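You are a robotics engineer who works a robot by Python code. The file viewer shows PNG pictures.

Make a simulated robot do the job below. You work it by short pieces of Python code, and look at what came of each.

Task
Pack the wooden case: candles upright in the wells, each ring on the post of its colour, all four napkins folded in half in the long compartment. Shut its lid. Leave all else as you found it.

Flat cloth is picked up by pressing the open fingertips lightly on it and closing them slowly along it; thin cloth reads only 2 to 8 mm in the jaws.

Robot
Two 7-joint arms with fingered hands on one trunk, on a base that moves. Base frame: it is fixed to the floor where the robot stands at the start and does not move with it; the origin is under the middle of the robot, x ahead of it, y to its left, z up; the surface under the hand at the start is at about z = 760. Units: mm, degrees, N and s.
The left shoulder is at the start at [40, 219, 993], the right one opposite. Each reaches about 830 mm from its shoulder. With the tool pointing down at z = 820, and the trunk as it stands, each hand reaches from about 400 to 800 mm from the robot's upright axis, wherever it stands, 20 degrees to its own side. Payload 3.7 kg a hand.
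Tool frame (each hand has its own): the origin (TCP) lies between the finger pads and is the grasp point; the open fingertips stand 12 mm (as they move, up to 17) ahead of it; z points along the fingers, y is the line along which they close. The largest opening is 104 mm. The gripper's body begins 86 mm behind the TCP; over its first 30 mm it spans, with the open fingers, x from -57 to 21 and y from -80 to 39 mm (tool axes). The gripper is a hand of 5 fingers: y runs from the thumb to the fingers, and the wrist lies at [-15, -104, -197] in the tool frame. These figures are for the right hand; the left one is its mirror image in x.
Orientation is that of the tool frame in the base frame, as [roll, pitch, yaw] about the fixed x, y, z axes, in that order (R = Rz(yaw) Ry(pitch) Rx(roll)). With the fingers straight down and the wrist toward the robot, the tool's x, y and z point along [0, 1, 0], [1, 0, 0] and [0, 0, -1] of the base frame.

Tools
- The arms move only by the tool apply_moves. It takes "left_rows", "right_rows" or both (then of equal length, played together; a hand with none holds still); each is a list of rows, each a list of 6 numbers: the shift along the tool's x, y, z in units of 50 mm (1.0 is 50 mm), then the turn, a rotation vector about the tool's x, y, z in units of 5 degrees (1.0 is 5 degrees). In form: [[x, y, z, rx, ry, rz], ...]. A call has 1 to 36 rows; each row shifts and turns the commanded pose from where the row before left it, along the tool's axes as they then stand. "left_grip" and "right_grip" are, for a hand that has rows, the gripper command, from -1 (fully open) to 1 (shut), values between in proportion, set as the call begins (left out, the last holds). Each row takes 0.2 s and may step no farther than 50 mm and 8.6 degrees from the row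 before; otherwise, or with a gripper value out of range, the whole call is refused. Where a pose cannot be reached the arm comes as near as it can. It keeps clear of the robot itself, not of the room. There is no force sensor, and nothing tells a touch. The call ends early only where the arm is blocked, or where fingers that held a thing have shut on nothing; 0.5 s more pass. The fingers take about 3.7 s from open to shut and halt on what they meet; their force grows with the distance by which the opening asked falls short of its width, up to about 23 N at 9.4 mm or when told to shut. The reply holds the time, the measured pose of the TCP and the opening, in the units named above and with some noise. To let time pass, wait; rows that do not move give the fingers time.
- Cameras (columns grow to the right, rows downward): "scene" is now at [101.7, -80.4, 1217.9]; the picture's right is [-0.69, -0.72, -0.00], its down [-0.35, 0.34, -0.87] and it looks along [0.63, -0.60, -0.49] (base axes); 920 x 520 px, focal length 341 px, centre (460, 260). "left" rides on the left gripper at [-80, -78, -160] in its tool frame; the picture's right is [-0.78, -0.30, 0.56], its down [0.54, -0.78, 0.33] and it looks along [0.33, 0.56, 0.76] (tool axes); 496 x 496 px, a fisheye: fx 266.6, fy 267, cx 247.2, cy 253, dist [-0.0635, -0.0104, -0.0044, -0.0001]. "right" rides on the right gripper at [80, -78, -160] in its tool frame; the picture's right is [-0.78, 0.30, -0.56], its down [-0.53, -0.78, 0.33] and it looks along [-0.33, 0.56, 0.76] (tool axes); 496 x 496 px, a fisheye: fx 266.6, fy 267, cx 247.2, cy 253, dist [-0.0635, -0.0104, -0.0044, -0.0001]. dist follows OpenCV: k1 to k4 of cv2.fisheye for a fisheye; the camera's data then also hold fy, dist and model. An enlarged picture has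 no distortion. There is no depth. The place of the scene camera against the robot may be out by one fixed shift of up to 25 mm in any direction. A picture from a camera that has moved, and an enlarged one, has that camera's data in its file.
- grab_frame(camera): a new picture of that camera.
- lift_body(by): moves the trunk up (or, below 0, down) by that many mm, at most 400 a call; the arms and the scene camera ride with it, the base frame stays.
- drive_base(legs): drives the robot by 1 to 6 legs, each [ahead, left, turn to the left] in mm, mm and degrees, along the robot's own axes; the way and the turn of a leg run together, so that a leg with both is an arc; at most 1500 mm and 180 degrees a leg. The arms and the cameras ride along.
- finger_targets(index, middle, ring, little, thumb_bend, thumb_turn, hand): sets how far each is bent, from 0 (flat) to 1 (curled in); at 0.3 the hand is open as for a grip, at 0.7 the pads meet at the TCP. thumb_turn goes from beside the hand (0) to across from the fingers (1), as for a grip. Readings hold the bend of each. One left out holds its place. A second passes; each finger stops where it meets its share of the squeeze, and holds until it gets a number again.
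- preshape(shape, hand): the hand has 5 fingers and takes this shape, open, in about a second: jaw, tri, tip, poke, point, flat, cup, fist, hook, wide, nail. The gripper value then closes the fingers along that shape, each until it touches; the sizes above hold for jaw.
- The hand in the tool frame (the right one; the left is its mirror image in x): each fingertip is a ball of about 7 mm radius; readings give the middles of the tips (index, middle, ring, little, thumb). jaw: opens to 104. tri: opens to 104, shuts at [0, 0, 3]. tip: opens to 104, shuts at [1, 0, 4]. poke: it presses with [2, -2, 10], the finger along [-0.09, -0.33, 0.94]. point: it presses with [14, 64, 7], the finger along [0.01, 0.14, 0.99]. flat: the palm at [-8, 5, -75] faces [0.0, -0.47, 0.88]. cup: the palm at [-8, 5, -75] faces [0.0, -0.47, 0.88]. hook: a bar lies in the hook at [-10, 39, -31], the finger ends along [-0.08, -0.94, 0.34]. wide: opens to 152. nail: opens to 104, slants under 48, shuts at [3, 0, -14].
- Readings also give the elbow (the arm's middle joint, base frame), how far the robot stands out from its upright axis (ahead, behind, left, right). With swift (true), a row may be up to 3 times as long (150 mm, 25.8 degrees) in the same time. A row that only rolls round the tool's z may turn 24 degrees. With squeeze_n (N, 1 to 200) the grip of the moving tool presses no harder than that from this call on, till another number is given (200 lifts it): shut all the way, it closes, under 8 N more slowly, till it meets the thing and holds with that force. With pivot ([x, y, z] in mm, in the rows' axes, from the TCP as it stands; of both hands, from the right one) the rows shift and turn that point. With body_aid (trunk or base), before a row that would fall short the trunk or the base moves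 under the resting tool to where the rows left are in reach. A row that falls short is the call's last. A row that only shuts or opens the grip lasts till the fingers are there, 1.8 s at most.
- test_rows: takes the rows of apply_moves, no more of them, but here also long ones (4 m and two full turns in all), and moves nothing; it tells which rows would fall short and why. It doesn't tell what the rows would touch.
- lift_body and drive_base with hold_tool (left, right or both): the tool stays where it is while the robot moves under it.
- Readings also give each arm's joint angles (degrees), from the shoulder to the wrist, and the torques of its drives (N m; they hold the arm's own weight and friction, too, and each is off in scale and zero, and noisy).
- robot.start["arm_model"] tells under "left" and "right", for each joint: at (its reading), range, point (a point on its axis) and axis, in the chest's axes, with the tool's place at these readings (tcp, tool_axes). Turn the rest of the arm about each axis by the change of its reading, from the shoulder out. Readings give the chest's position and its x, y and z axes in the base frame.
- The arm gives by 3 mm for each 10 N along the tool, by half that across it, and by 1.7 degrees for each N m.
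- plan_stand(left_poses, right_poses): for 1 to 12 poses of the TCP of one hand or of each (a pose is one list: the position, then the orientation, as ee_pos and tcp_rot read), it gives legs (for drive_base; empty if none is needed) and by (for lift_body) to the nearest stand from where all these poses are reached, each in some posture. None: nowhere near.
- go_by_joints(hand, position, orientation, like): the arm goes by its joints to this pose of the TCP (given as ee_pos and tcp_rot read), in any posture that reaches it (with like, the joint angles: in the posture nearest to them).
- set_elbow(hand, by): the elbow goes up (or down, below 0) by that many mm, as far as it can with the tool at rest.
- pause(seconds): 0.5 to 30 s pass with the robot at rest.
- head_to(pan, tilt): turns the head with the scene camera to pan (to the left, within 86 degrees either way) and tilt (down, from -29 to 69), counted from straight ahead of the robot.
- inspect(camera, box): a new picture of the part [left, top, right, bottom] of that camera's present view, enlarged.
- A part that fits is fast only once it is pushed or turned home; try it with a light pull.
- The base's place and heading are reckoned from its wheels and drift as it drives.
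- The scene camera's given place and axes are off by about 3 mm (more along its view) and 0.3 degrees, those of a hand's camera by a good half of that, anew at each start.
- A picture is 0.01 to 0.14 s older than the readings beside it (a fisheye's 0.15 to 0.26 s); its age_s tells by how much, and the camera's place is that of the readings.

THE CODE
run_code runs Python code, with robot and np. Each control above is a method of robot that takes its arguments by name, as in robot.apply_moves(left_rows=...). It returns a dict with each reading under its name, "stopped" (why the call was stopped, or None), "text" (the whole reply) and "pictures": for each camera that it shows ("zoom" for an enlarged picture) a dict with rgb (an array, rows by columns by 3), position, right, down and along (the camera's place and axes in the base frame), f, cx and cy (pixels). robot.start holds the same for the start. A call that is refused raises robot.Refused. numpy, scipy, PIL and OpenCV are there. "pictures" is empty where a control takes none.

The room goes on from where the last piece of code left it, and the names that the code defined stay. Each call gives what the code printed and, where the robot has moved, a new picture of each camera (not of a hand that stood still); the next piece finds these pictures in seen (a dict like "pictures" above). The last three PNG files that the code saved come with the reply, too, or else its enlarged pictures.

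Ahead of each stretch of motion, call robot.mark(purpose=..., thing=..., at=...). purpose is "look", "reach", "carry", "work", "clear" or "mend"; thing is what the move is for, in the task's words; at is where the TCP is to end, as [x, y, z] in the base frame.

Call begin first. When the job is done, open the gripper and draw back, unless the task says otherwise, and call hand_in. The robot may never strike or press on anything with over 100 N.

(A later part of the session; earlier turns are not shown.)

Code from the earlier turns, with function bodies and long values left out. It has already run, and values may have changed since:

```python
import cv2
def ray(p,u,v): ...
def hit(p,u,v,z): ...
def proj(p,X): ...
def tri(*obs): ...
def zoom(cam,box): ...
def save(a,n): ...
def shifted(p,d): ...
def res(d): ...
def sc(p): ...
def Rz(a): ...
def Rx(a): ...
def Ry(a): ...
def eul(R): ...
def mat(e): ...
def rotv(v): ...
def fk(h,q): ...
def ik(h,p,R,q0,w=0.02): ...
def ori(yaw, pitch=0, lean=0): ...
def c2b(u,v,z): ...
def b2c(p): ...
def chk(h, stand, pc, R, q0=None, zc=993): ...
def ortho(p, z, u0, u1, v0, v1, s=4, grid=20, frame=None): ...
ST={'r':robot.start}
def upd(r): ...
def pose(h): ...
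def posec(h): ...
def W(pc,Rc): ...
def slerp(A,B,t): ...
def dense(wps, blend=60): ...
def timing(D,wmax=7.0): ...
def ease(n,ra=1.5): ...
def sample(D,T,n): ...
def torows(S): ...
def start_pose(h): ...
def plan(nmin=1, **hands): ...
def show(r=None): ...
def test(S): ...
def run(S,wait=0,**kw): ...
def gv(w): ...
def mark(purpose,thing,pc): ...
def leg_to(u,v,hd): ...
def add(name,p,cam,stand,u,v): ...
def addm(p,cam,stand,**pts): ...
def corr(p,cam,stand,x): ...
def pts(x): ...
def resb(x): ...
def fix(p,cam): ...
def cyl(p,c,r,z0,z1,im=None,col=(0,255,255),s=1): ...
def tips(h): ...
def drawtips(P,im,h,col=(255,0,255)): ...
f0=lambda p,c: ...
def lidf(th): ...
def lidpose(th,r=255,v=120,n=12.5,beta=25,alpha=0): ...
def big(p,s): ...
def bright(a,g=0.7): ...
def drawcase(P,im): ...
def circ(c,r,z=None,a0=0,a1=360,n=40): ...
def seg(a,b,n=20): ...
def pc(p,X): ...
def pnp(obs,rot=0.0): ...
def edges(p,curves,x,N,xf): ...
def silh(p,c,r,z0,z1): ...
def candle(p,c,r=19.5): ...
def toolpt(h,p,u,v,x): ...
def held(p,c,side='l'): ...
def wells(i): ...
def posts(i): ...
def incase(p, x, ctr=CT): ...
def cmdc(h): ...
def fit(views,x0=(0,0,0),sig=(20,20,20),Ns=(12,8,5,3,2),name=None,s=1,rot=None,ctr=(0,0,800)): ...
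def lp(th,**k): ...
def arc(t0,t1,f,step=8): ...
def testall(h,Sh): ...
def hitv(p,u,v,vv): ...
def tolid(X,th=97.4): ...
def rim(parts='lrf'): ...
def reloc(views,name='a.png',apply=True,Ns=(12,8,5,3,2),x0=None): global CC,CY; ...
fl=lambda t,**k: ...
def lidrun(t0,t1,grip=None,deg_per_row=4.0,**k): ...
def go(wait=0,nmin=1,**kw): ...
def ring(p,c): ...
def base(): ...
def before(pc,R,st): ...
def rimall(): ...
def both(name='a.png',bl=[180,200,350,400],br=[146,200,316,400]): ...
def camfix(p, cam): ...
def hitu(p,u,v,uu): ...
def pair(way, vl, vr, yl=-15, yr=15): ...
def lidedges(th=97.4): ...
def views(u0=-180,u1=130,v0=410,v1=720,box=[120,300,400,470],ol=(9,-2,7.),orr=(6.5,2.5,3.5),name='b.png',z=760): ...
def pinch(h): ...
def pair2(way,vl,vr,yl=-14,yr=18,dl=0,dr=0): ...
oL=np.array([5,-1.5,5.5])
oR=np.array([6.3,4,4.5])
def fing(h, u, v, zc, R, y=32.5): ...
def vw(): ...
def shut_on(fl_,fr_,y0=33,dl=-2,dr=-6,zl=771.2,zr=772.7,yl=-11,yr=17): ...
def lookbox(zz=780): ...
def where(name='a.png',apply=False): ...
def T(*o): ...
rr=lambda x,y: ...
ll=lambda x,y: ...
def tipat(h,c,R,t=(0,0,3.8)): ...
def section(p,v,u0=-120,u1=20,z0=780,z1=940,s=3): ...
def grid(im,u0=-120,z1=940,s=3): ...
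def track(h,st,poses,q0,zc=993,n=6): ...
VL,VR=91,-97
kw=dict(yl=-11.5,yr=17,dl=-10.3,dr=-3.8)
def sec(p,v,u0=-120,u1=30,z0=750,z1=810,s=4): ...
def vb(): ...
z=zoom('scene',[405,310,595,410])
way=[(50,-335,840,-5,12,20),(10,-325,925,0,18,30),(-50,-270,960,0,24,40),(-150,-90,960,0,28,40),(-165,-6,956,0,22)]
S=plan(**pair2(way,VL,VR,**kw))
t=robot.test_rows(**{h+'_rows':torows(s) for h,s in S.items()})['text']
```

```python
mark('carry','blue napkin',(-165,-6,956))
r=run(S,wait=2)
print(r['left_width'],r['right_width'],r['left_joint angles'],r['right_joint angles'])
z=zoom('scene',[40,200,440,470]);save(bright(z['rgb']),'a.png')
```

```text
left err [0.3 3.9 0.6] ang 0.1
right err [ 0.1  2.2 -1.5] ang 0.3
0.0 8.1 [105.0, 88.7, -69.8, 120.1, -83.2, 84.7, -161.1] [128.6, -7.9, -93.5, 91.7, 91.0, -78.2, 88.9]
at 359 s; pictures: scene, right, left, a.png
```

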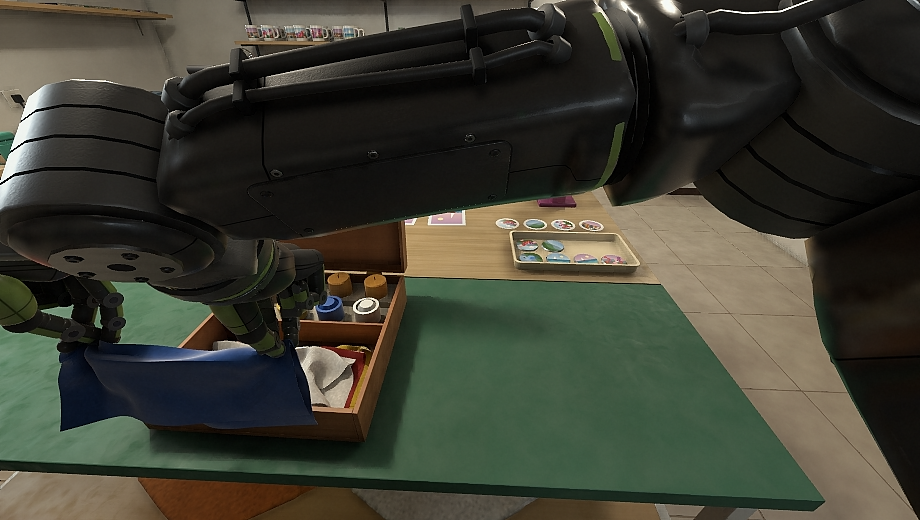

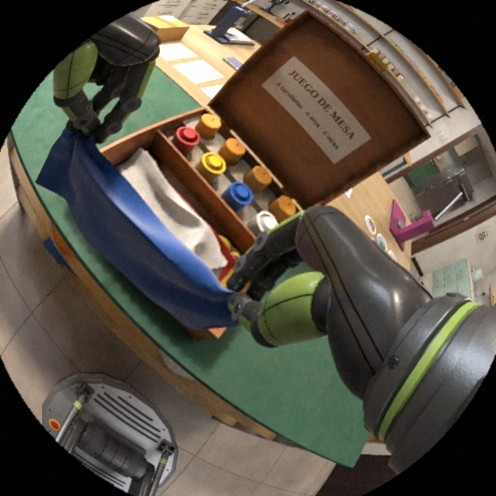

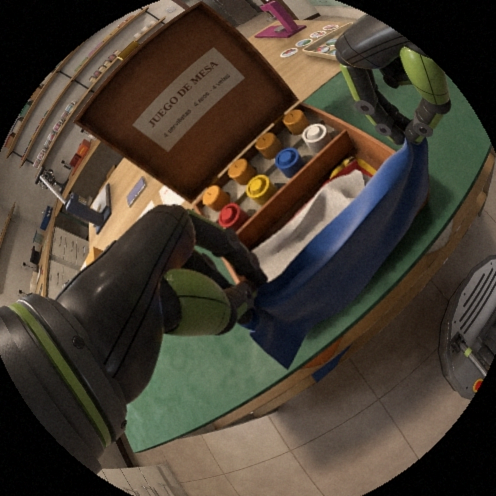

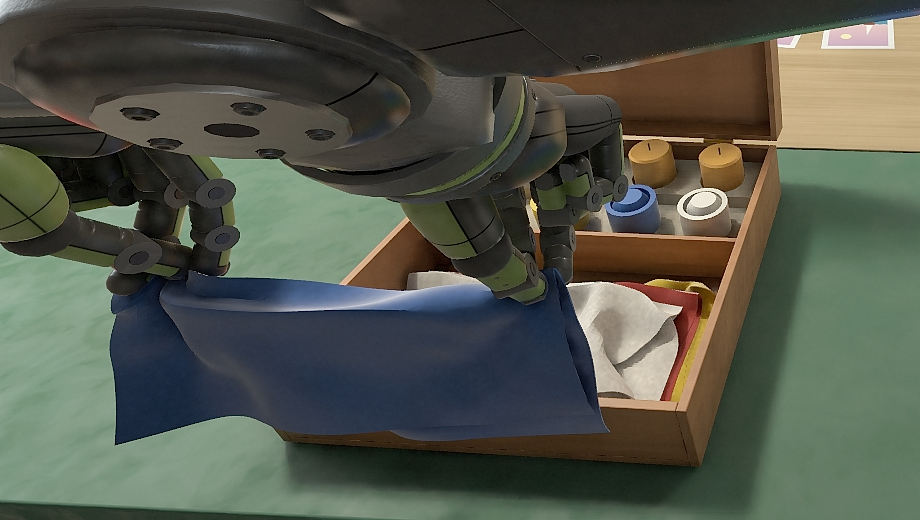

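```python
zs=zoom('scene',[40,320,340,460]);zl=zoom('left',[220,120,460,390]);zr=zoom('right',[20,110,270,350])
save(bright(zs['rgb']),'a.png');save(bright(zl['rgb']),'b.png');save(bright(zr['rgb']),'c.png')
```

```text
at 359 s; pictures: a.png, b.png, c.png
```

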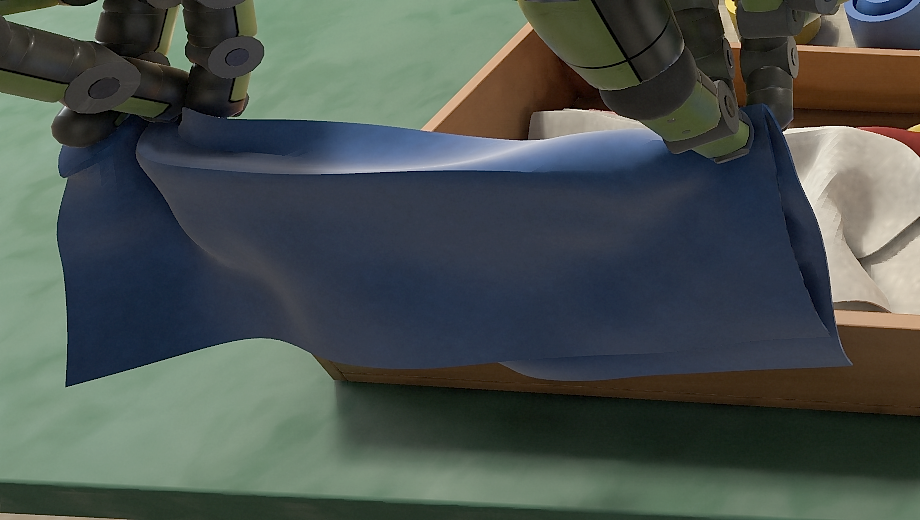

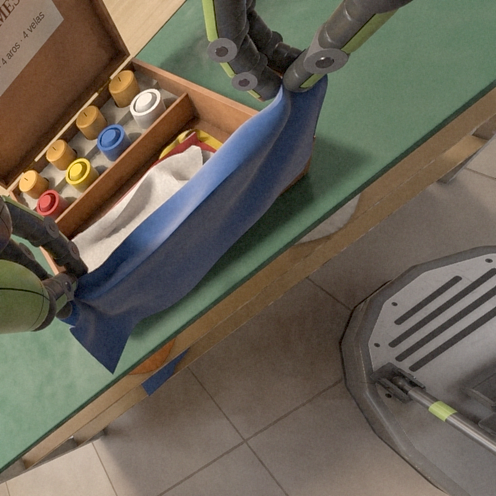

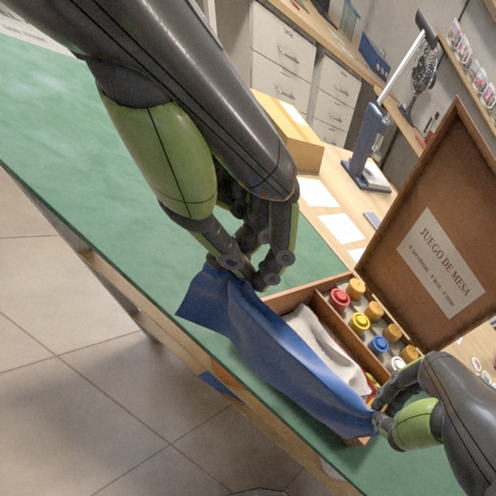

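```python
way=[(-188,-6,935,0,14,14),(-188,-6,897,0,14,14),(-150,-6,888,-1,12,15),(-112,-6,876,-2,12)]
S=plan(**pair2(way,VL,VR,**kw))
t=robot.test_rows(**{h+'_rows':torows(s) for h,s in S.items()})['text'];print(len(S['left']),t[:1500])
Zs=camfix(zs,'s');Zl=camfix(zl,'l');Zr=camfix(zr,'r')
X,e=tri((Zs,66,386),(Zl,112,374),(Zr,176,314));print('near left corner',X.round(0),e)
```

```text
14 every row is in reach
left fingertips at the last pose, as now bent (base frame): [[469.0, -366.0, 877.0], [458.0, -340.0, 883.0], [467.0, -328.0, 948.0], [469.0, -316.0, 953.0], [468.0, -355.0, 883.0]]
right fingertips at the last pose, as now bent (base frame): [[448.0, -527.0, 875.0], [447.0, -544.0, 875.0], [440.0, -561.0, 945.0], [439.0, -573.0, 949.0], [436.0, -534.0, 879.0]]
near left corner [ 371. -295.  867.] [0.7, 1.7, 1.9]
at 359 s; pictures: scene
```

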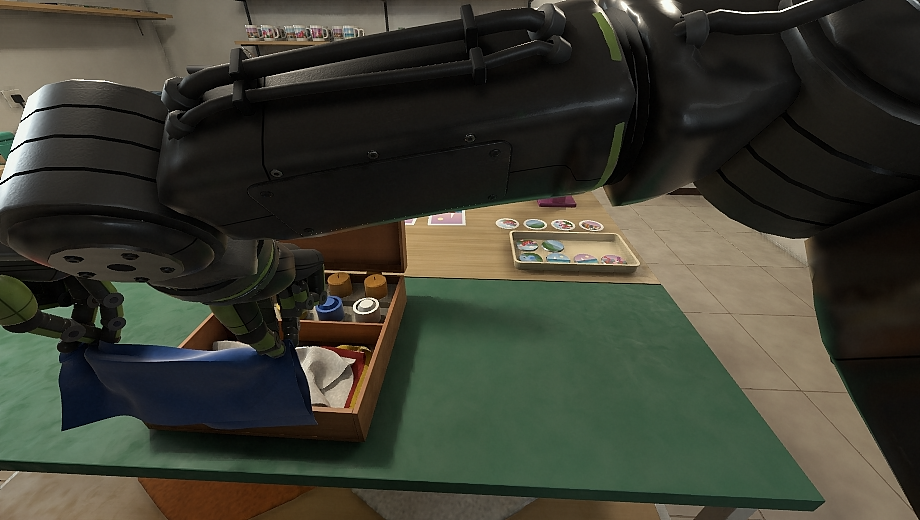

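```python
mark('carry','blue napkin',(-112,-6,876))
r=run(S,wait=2)
print(r['left_width'],r['right_width'],r['left_joint angles'],r['right_joint angles'])
zs=zoom('scene',[60,300,380,480]);zl=zoom('left',[230,130,460,390]);zr=zoom('right',[20,110,270,350])
save(bright(zs['rgb']),'a.png');save(np.hstack([bright(zl['rgb']),bright(zr['rgb'])]),'b.png')
```

```text
left err [0.7 3.8 0. ] ang 0.1
right err [ 0.5  1.6 -1.6] ang 0.3
0.0 8.1 [95.4, 84.6, -78.1, 116.7, -92.7, 71.7, -161.5] [108.6, -7.2, -92.4, 88.7, 73.4, -81.7, 85.4]
at 363 s; pictures: scene, right, left, a.png, b.png
```

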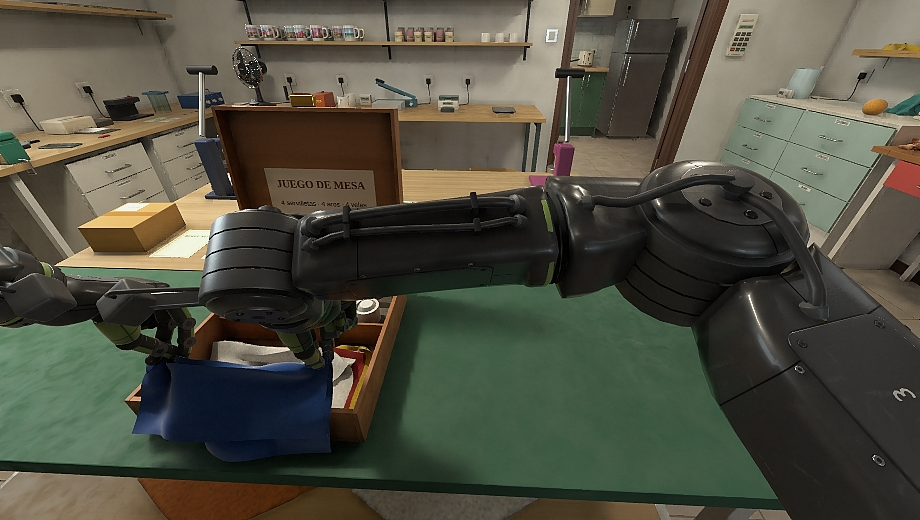

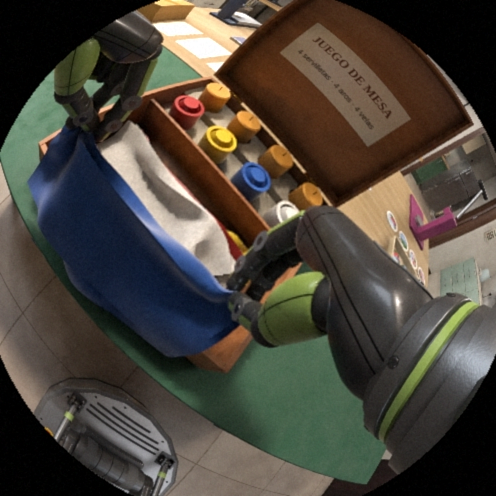

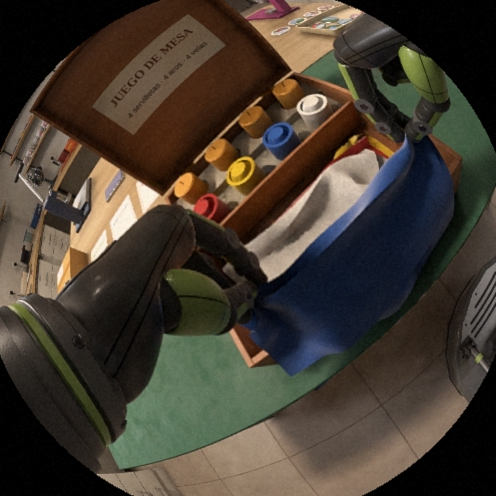

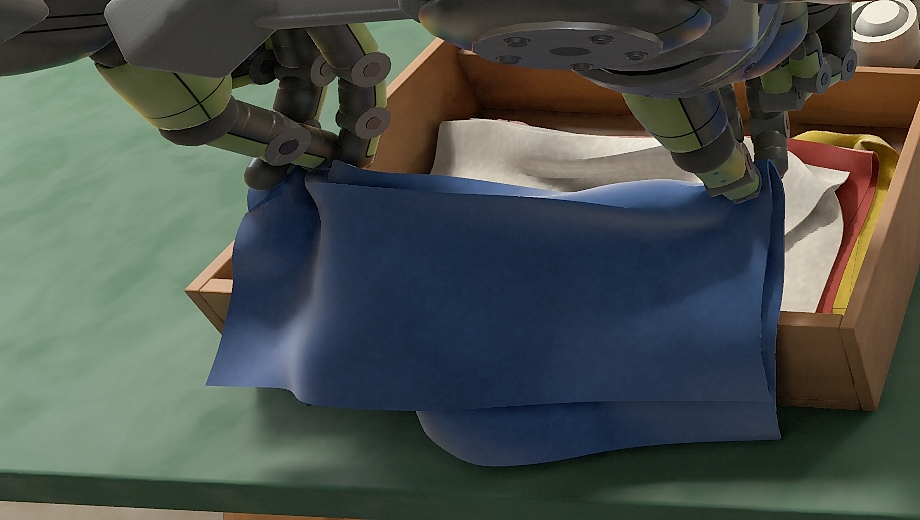

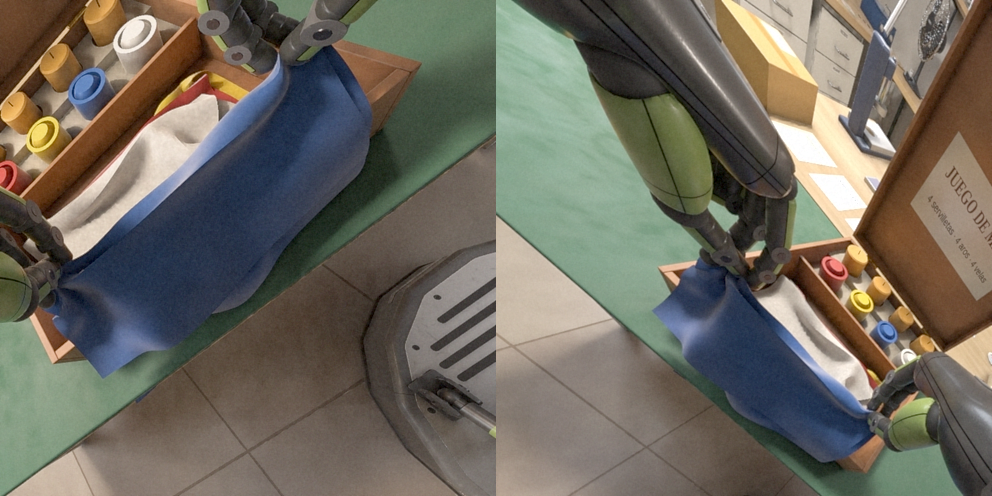

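```python
z1=zoom('scene',[110,345,265,470]);z2=zoom('left',[220,265,350,395]);z3=zoom('right',[15,115,145,245]);z4=zoom('right',[60,230,260,380])
save(bright(z1['rgb'],0.55),'a.png');save(np.hstack([bright(z2['rgb'],0.55),bright(z3['rgb'],0.55),bright(z4['rgb'],0.55)]),'b.png')
```

```text
at 363 s; pictures: a.png, b.png
```

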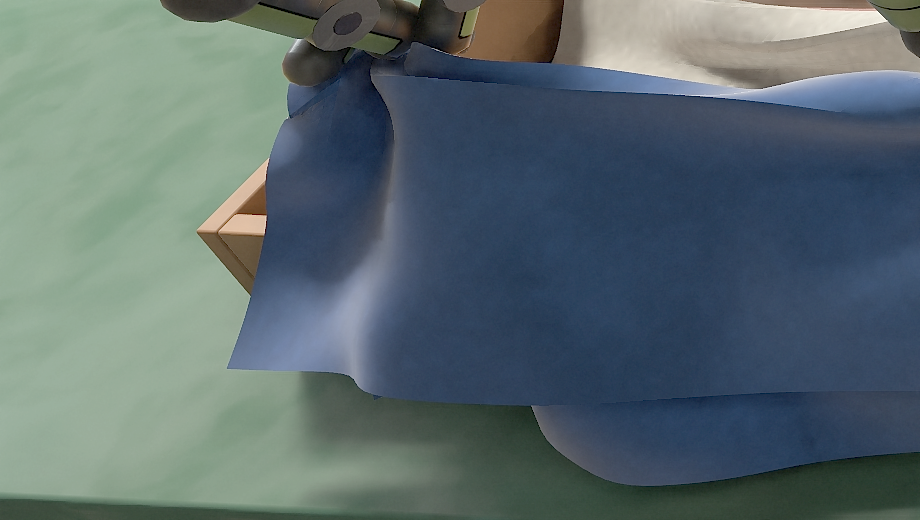

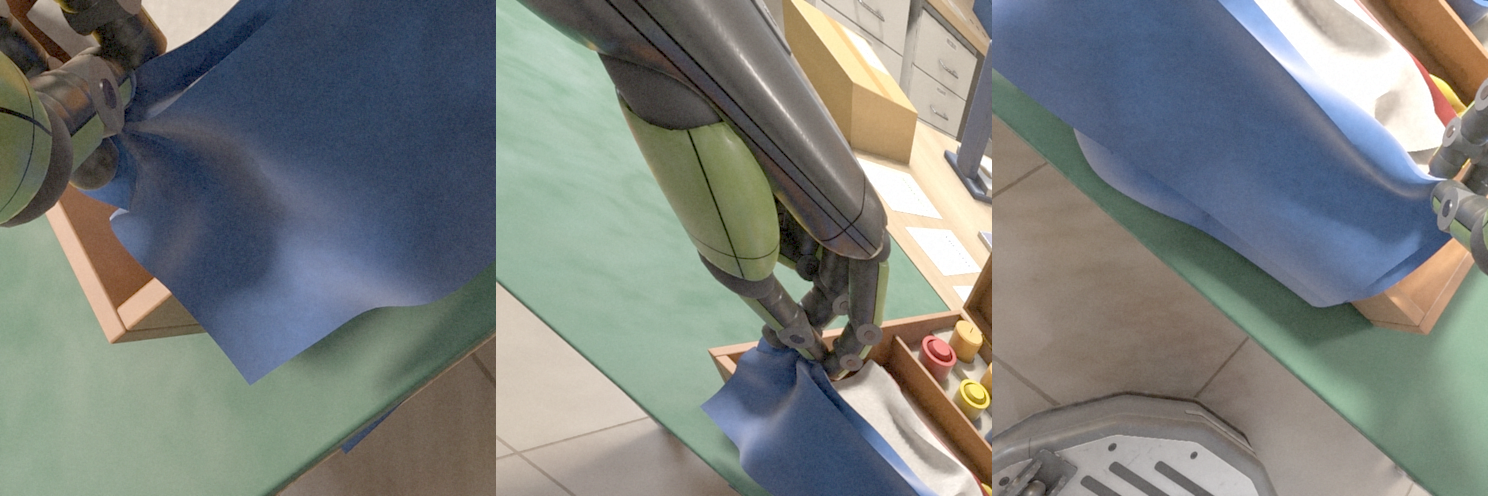

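```python
Z1=camfix(z1,'s');Zs=camfix(zs,'s');Zl=camfix(zl,'l');Zr=camfix(zr,'r');Z2=camfix(z2,'l');Z3=camfix(z3,'r');Z4=camfix(z4,'r')
for uu in(-148,-155,-165): print('tip',hitu(Z1,377,400,uu).round(0),' far right',hitu(Zs,780,438,uu).round(0),' near right',hitu(Zs,766,401,uu).round(0))
X,e=tri((Z1,228,368),(Z2,250,384),(Z3,701-496,406));print('near left',b2c(X).round(0),e)
for uu in(-160,-175,-190): print('bulge',hitu(Z1,640,486,uu).round(0),hitu(Z1,532,406,uu).round(0))
print('rim corner',b2c(hit(Z1,197,232,822)).round(0))
```

```text
tip [-148.  134.  731.]  far right [-148.  -99.  730.]  near right [-148.  -99.  762.]
tip [-155.  122.  745.]  far right [-155. -105.  744.]  near right [-155. -105.  775.]
tip [-165.  105.  765.]  far right [-165. -113.  764.]  near right [-165. -113.  793.]
near left [-173.  130.  794.] [0.2, 2.0, 2.0]
bulge [-160.   43.  711.] [-160.   61.  757.]
bulge [-175.   21.  743.] [-175.   38.  787.]
bulge [-190.   -1.  776.] [-190.   15.  816.]
rim corner [-148.  148.  822.]
at 363 s; pictures: none, as the robot has not moved
```

```python
way=[(-72,-6,842,-4,12,20),(-45,-6,825,-6,9,12),(-10,-6,821,-7,7)]
S=plan(**pair2(way,VL,VR,**kw))
t=robot.test_rows(**{h+'_rows':torows(s) for h,s in S.items()})['text'];print(len(S['left']),t[:1500])
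if 'short' not in t:
    mark('carry','blue napkin',(-10,-6,821))
    r=run(S,wait=2)
    print(r['left_width'],r['right_width'],r['left_joint angles'],r['right_joint angles'])
    lookbox(790)
```

```text
16 every row is in reach
left fingertips at the last pose, as now bent (base frame): [[570.0, -382.0, 821.0], [559.0, -356.0, 828.0], [573.0, -347.0, 893.0], [576.0, -335.0, 898.0], [569.0, -372.0, 828.0]]
right fingertips at the last pose, as now bent (base frame): [[548.0, -543.0, 819.0], [547.0, -560.0, 820.0], [546.0, -576.0, 890.0], [546.0, -589.0, 894.0], [536.0, -551.0, 824.0]]
left err [ 1.   4.1 -0.4] ang 0.2
right err [ 0.8  1.8 -2. ] ang 0.4
0.0 8.1 [93.3, 66.1, -87.1, 93.4, -95.1, 66.5, -166.6] [96.8, -10.3, -92.5, 63.4, 70.6, -75.2, 63.7]
at 367 s; pictures: scene, right, left, a.png, b.png, c.png
```

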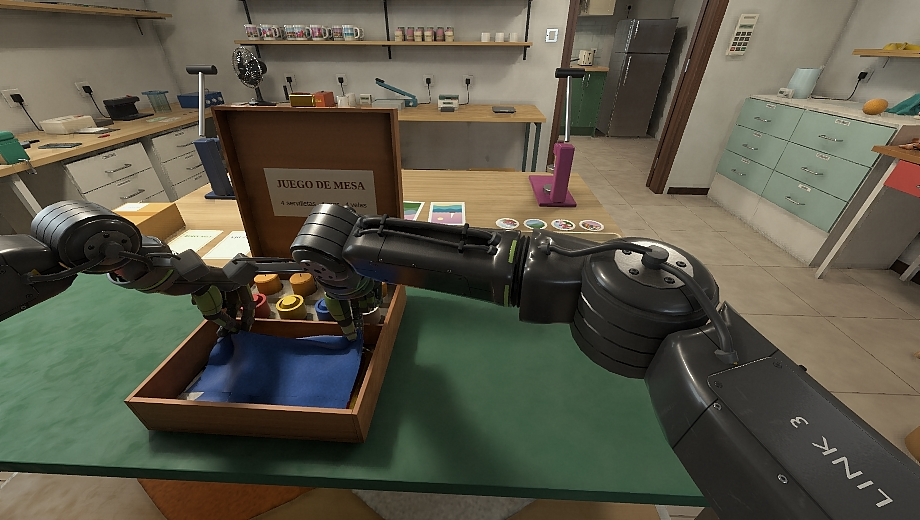

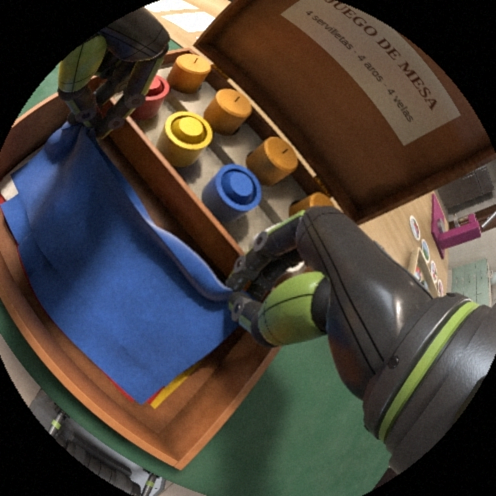

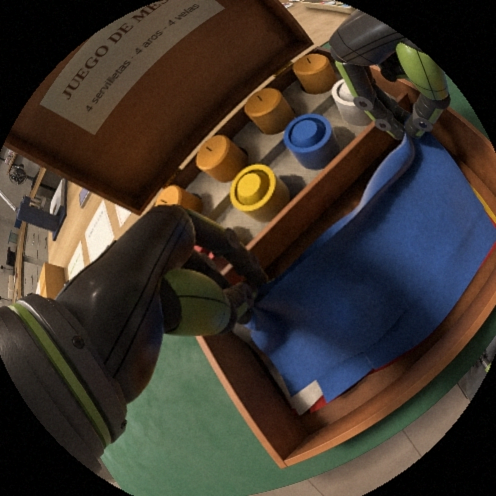

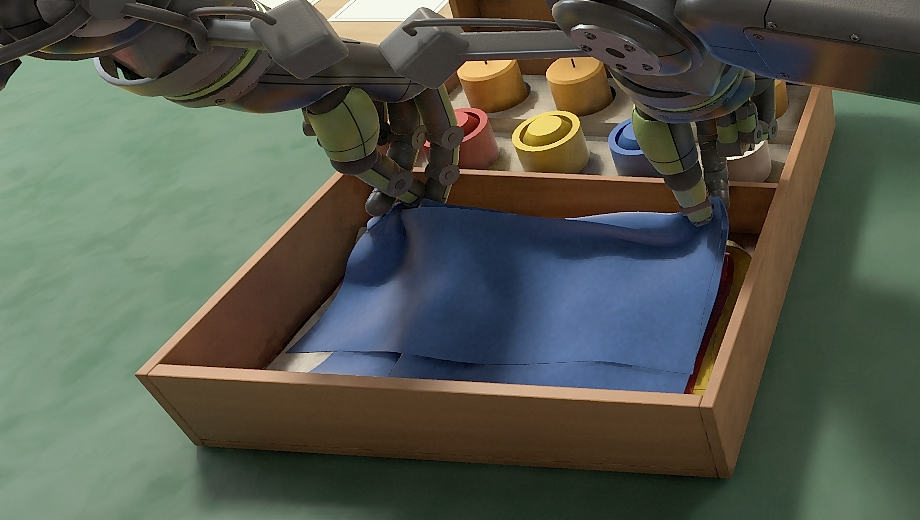

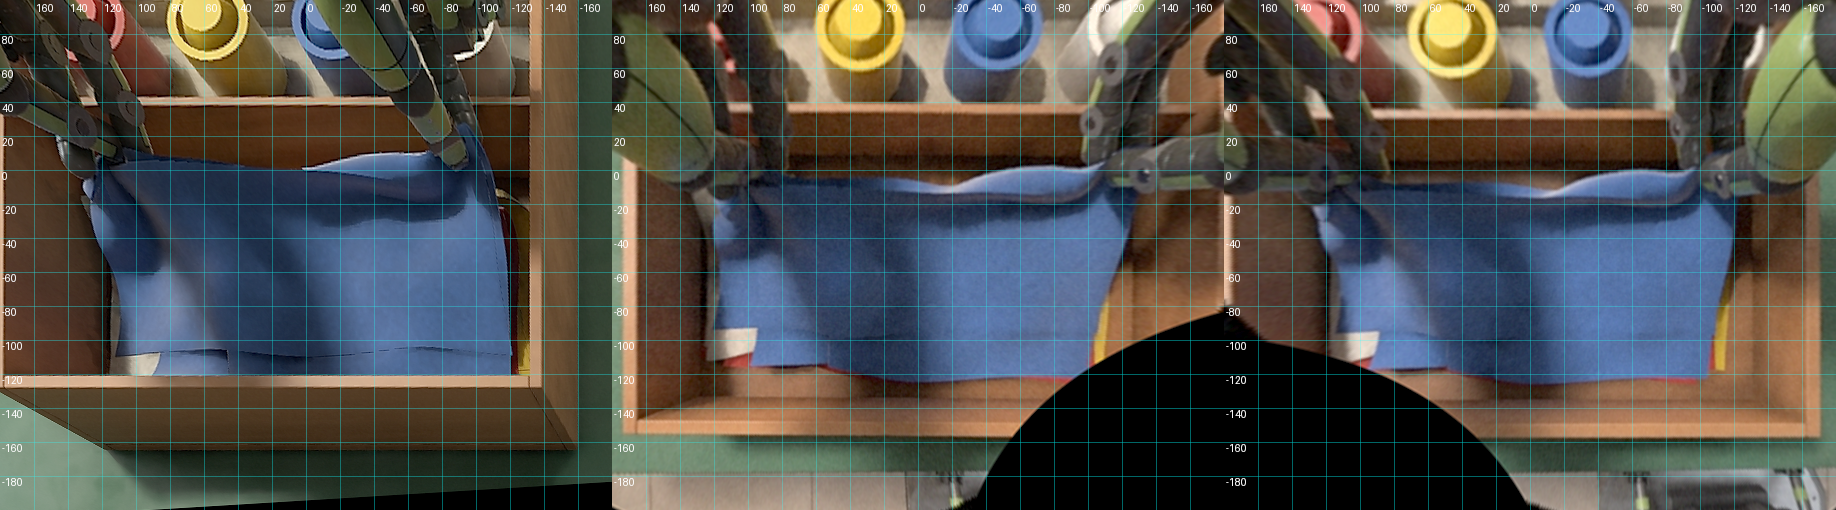

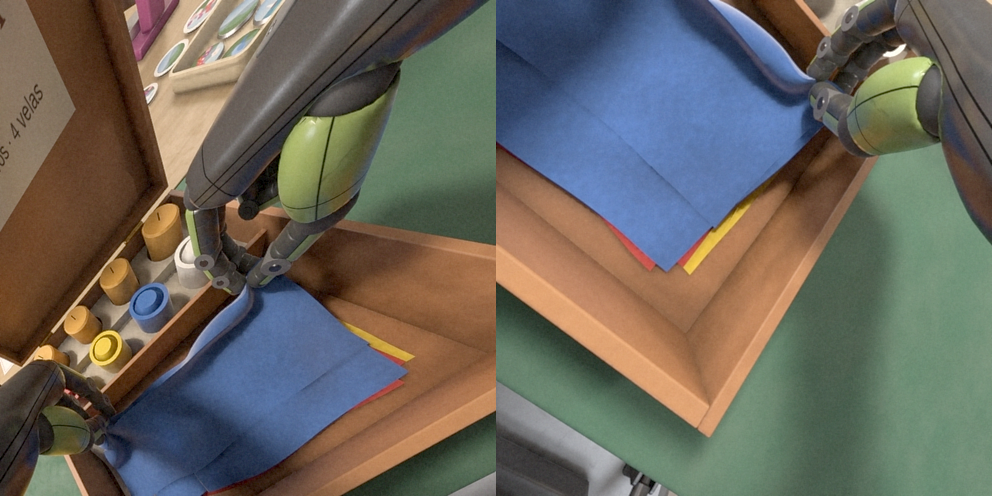

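```python
z1=zoom('scene',[160,320,380,420]);z2=zoom('left',[240,300,400,440]);z3=zoom('right',[0,130,110,270]);z4=zoom('right',[80,310,220,440]);z5=zoom('left',[420,150,496,280])
save(bright(z1['rgb'],0.55),'a.png');save(np.hstack([bright(z2['rgb'],0.55),bright(z3['rgb'],0.55)]),'b.png');save(np.hstack([bright(z4['rgb'],0.55),bright(z5['rgb'],0.55)]),'c.png')
```

```text
at 367 s; pictures: a.png, b.png, c.png
```

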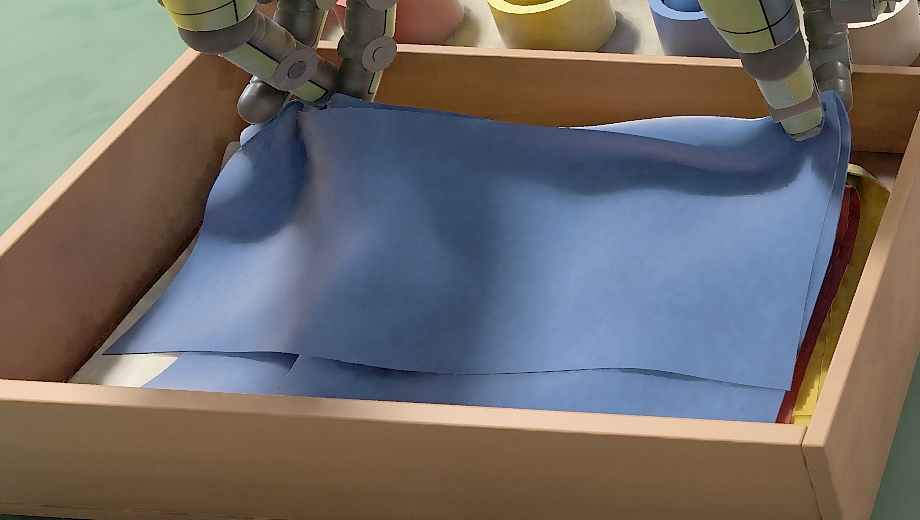

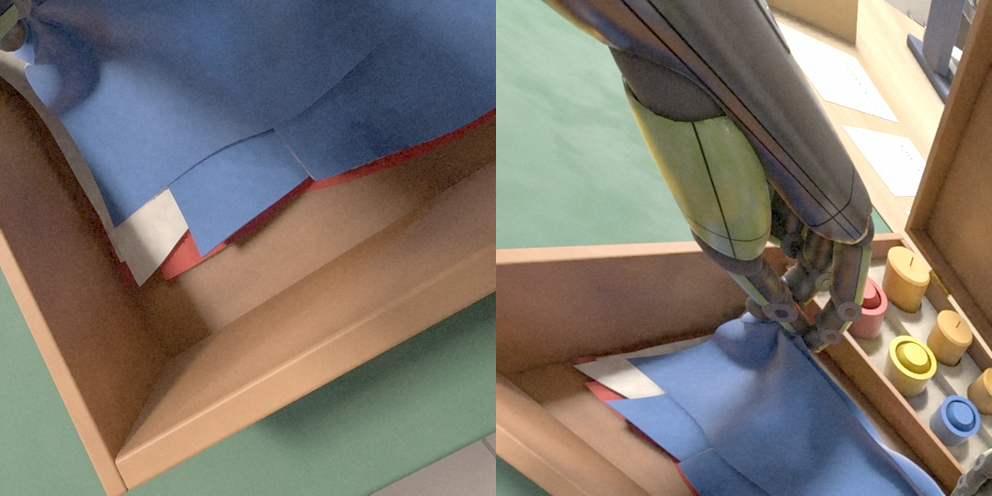

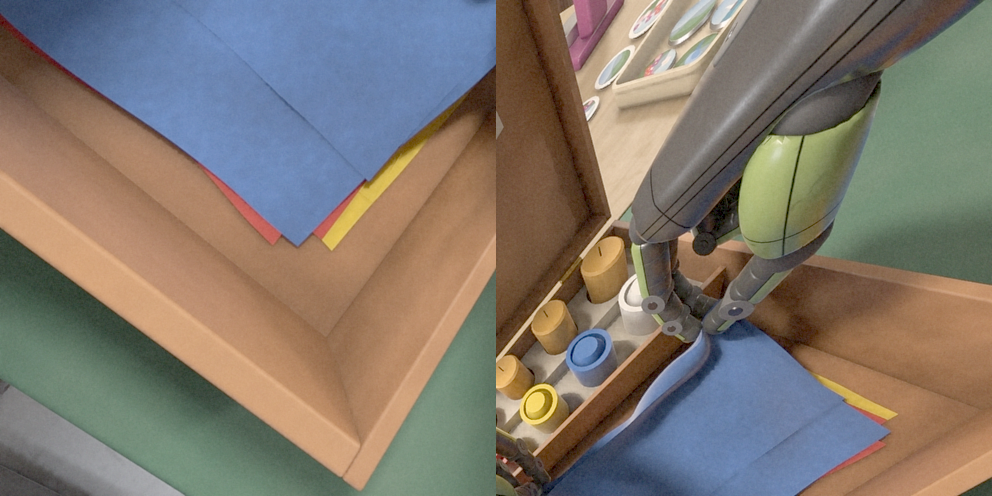

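```python
Z1=camfix(z1,'s');Z2=camfix(z2,'l');Z3=camfix(z3,'r');Z4=camfix(z4,'r');Z5=camfix(z5,'l')
def T(n,*o):
    X,e=tri(*o);print(n,b2c(X).round(0),e);return b2c(X)
T('upper left',(Z1,103,354),(Z2,113,227),(Z3,626-496,359))
T('lower left',(Z2,202,257),(Z3,607-496,402))
T('pleat front',(Z2,314,181),(Z3,678-496,463))
T('upper right',(Z1,790,390),(Z4,367,181),(Z5,846-496,400))
T('lower right',(Z4,297,247),(Z5,890-496,432))
T('white left',(Z2,137,287),(Z3,573-496,366))
T('yellow right',(Z4,332,251),(Z5,897-496,415))
T('red right',(Z4,273,245),(Z5,886-496,444))
```

```text
upper left [-95. 132. 768.] [0.5, 1.3, 1.4]
lower left [-118.  105.  773.] [0.6, 0.6]
pleat front [-118.   56.  774.] [0.6, 0.6]
upper right [ -98. -115.  773.] [0.0, 0.3, 0.3]
lower right [-126. -112.  767.] [0.2, 0.2]
white left [-117.  140.  761.] [1.3, 1.3]
yellow right [-121. -125.  764.] [0.0, 0.0]
red right [-129. -105.  767.] [0.2, 0.2]
at 367 s; pictures: none, as the robot has not moved
```

```python
import time
def sim2(path,cs,mus,Lu=106,Ll=134,dt=2e-4,snaps=None,release=None):
    B=len(cs);cs=np.array(cs,float)[:,None,None];mu=np.array(mus,float)[:,None];g=9810.
    n=[int(round(Ll/11))+2,int(round(Lu/11))+2];h=[Ll/(n[0]-2),Lu/(n[1]-2)]
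    gx=[-200,-128,-120,-60,-25,-10,20];gz=[765,765,769,776,794,794,780]
    p0=np.array(path[0][1:]);X=[];V=[]
    for k in(0,1):
        s=(np.arange(n[k])-1)*h[k];d=np.array([-.93,-.37]);x=p0+s[:,None]*d+np.array([0,2.*k]);x[:,1]=np.maximum(x[:,1],np.interp(x[:,0],gx,gz)+2*k);X.append(np.tile(x,(B,1,1)));V.append(np.zeros_like(X[-1]))
    T_=np.array([p[0] for p in path]);P_=np.array([p[1:] for p in path]);out={};sg=[np.zeros((B,m)) for m in n];sc=np.zeros((B,n[1]));kc=g/0.03;ar=np.arange(B)[:,None]
    for it in range(int(T_[-1]/dt)+1):
        t=it*dt;p=np.array([np.interp(t,T_,P_[:,0]),np.interp(t,T_,P_[:,1])]);A=[]
        a_=min(1,t/.3);dd=np.array([-.93,-.37])*(1-a_)+a_*np.array([-.15,-1]);dd/=np.linalg.norm(dd)
        for k in(0,1):
            x=X[k];o=np.array([dd[1],-dd[0]])*2*k;x[:,1]=p+o;x[:,0]=p+o-dd*h[k];V[k][:,:2]=0
            a=np.zeros_like(x);a[...,1]-=g
            e=x[:,1:]-x[:,:-1];l=np.linalg.norm(e,axis=2,keepdims=True);f=3e6*(l-h[k])*e/l;a[:,:-1]+=f;a[:,1:]-=f
            b=(x[:,:-2]-2*x[:,1:-1]+x[:,2:])*g*cs**3/h[k]**4;a[:,:-2]-=b;a[:,1:-1]+=2*b;a[:,2:]-=b
            N=np.maximum(0,np.interp(x[...,0],gx,gz)-x[...,1]);N=np.maximum(0,N*kc-300*V[k][...,1]*(N>0));a[...,1]+=N
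            sg[k]=np.clip(sg[k]+V[k][...,0]*dt,-mu*N/kc,mu*N/kc);a[...,0]-=kc*sg[k]
            a[...,0]+=kc*np.maximum(0,-141-x[...,0])*(x[...,1]<822);a-=14*V[k];A.append(a)
        xl=X[0];xu=X[1];e=xl[:,1:]-xl[:,:-1];r=xu[:,:,None]-xl[:,None,:-1];tt=(r*e[:,None]).sum(3)/(e*e).sum(2)[:,None];tc=np.clip(tt,0,1);D=np.linalg.norm(r-tc[...,None]*e[:,None],axis=3);j=D.argmin(2);ii=np.arange(n[1])[None]
        w=tc[ar,ii,j];ej=e[ar,j];ej/=np.linalg.norm(ej,axis=2,keepdims=True);nr=np.stack([ej[...,1],-ej[...,0]],2);d=(r[ar,ii,j]*nr).sum(2);ok=(D[ar,ii,j]<4)&~((j==n[0]-2)&(w>=1));N=np.maximum(0,2-d)*ok*kc*.5
        vr=V[1]-(V[0][ar,j]*(1-w[...,None])+V[0][ar,j+1]*w[...,None]);N=np.maximum(0,N-150*(vr*nr).sum(2)*(N>0))
        sc=np.clip(sc+(vr*ej).sum(2)*dt,-mu*N/kc,mu*N/kc);F=N[...,None]*nr-kc*sc[...,None]*ej;A[1]+=F
        np.add.at(A[0],(ar,j),-F*(1-w[...,None]));np.add.at(A[0],(ar,j+1),-F*w[...,None])
        for k in(0,1): V[k]+=A[k]*dt;X[k]+=V[k]*dt
        for s in snaps:
            if abs(t-s)<dt/2: out[s]=[x.copy() for x in X]
    return out
def draw(out,name='a.png'):
    ks=sorted(out);B=len(out[ks[0]][0]);im=np.full((B*190,len(ks)*230,3),255,np.uint8)
    for c,s in enumerate(ks):
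        for b in range(B):
            f=lambda x:np.stack([c*230+(x[:,0]+160)*1.3,b*190+185-(x[:,1]-760)*1.3],1).astype(np.int32)
            cv2.polylines(im,[f(np.array([[-141,822],[-141,765],[-128,765],[-120,769],[-60,776],[-25,794],[-10,794]],float))],False,(150,150,150),1)
            for k,col in((0,(0,0,255)),(1,(255,0,0))): cv2.polylines(im,[f(out[s][k][b][1:])],False,col,1,cv2.LINE_AA)
            cv2.putText(im,'%.0f %.0f'%(out[s][0][b][-1,0],out[s][1][b][-1,0]),(c*230+120,b*190+20),0,.45,(0,0,0))
    save(im,name)
t0=time.time()
path=[(0,-25,821),(.5,-25,821),(.8,-10,821),(1.1,-10,821),(1.6,-40,852),(2.1,-75,872),(2.5,-105,880),(2.9,-134,880),(3.2,-134,880),(3.5,-130,868),(3.8,-110,858),(4.3,-80,840),(4.8,-50,820),(5.1,-38,815),(5.3,-38,815)]
out=sim2(path,[14,14,19,19,25,25],[.5,1,.5,1,.5,1],snaps=[1.1,2.1,2.5,3.2,3.5,3.8,4.3,5.3]);draw(out);print(time.time()-t0)
```

```text
7.5331244468688965
at 367 s; pictures: a.png
```

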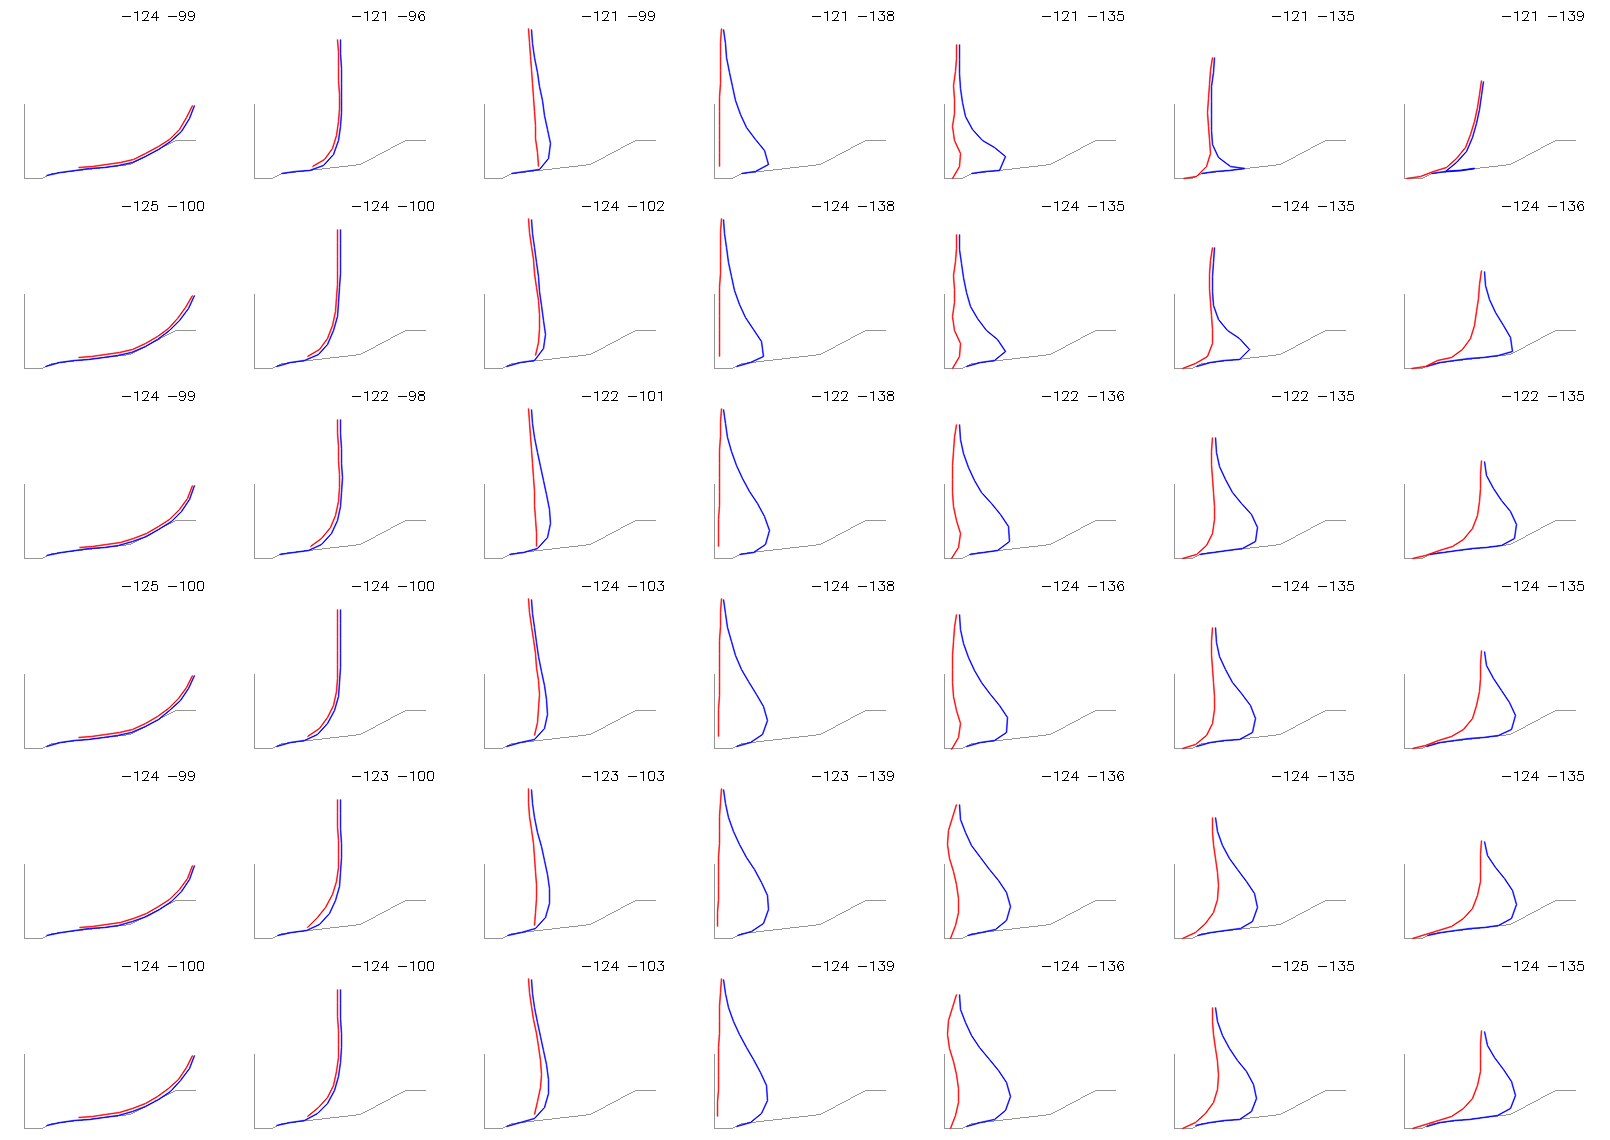

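```python
way=[(-42,-6,850,-6,11,15),(-76,-6,870,-5,11,15),(-105,-6,877,-4,10,10),(-126,-6,877,-4,8)]
ww=pair2(way,VL,VR,**kw)
ww['left']=[(w[0]+np.array([d,0,-d*0.6]),*w[1:]) for w,d in zip(ww['left'],(1,2,4,5))]
mark('mend','blue napkin',(-126,-6,877))
r=go(wait=2,**ww)
print(r['left_width'],r['right_width'],r['left_joint angles'],r['right_joint angles'])
zs=zoom('scene',[90,310,380,460]);zl=zoom('left',[230,130,460,390]);zr=zoom('right',[20,110,270,350])
save(bright(zs['rgb']),'a.png');save(np.hstack([bright(zl['rgb']),bright(zr['rgb'])]),'b.png')
```

```text
left err [ 0.5  3.7 -0.3] ang 0.3
right err [-0.2  1.8 -1.7] ang 0.6
0.0 8.1 [98.3, 84.8, -81.1, 117.0, -91.6, 73.5, -161.4] [105.2, -8.0, -88.0, 88.6, 72.6, -86.8, 84.2]
at 370 s; pictures: scene, right, left, a.png, b.png
```

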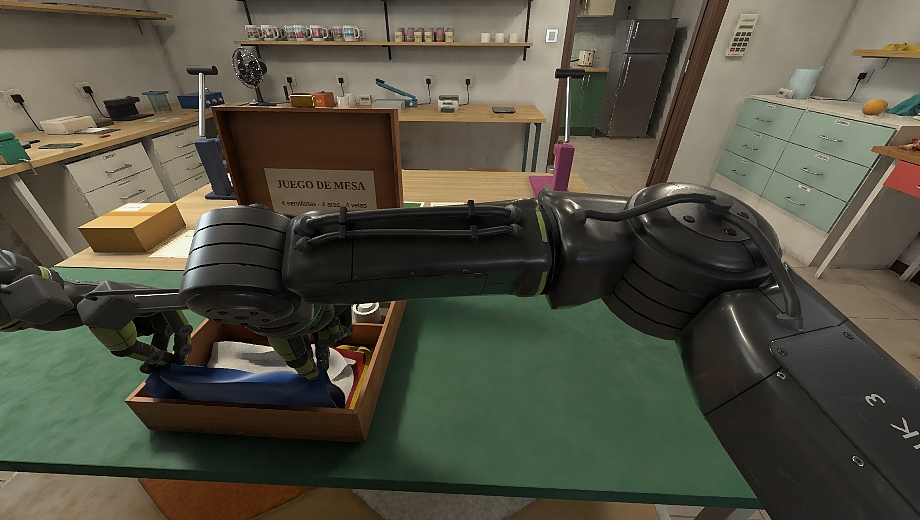

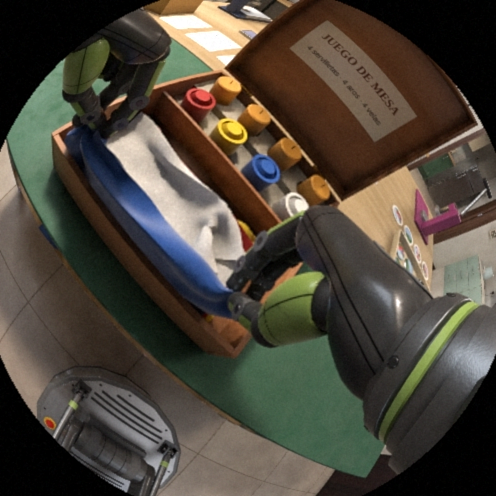

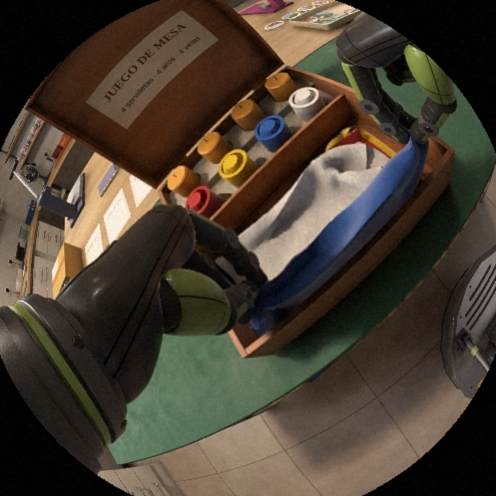

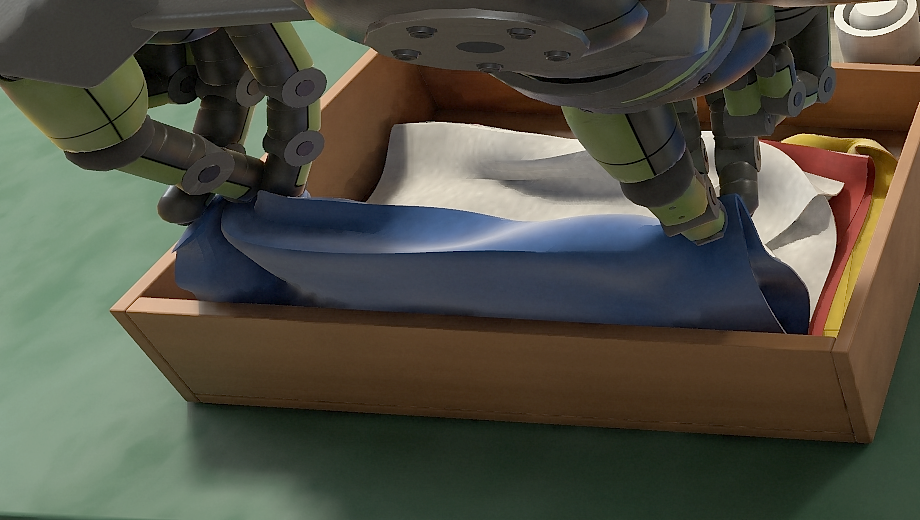

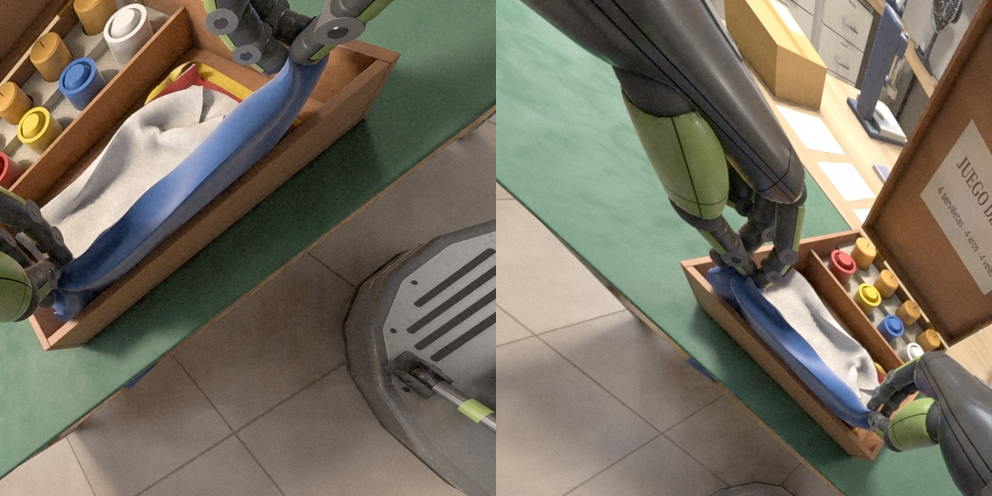

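```python
way=[(-122,-6,865,-4,7,6),(-106,-6,855,-4,9,10),(-80,-6,840,-5,10,12),(-58,-6,826,-6,9,10),(-44,-6,818,-7,7)]
ww=pair2(way,VL,VR,**kw)
ww['left']=[(w[0]+np.array([d,0,-d*0.5]),*w[1:]) for w,d in zip(ww['left'],(5,4,3,2,2))]
mark('carry','blue napkin',(-44,-6,818))
r=go(wait=2,**ww)
print(r['left_width'],r['right_width'],r['left_joint angles'],r['right_joint angles'])
lookbox(775)
```

```text
left err [0.4 3.8 0.2] ang 0.3
right err [-0.   1.4 -1.7] ang 0.2
0.0 8.1 [93.8, 71.5, -87.9, 101.0, -95.5, 66.4, -164.2] [97.5, -8.5, -93.0, 72.7, 69.8, -77.3, 71.0]
at 374 s; pictures: scene, right, left, a.png, b.png, c.png
```

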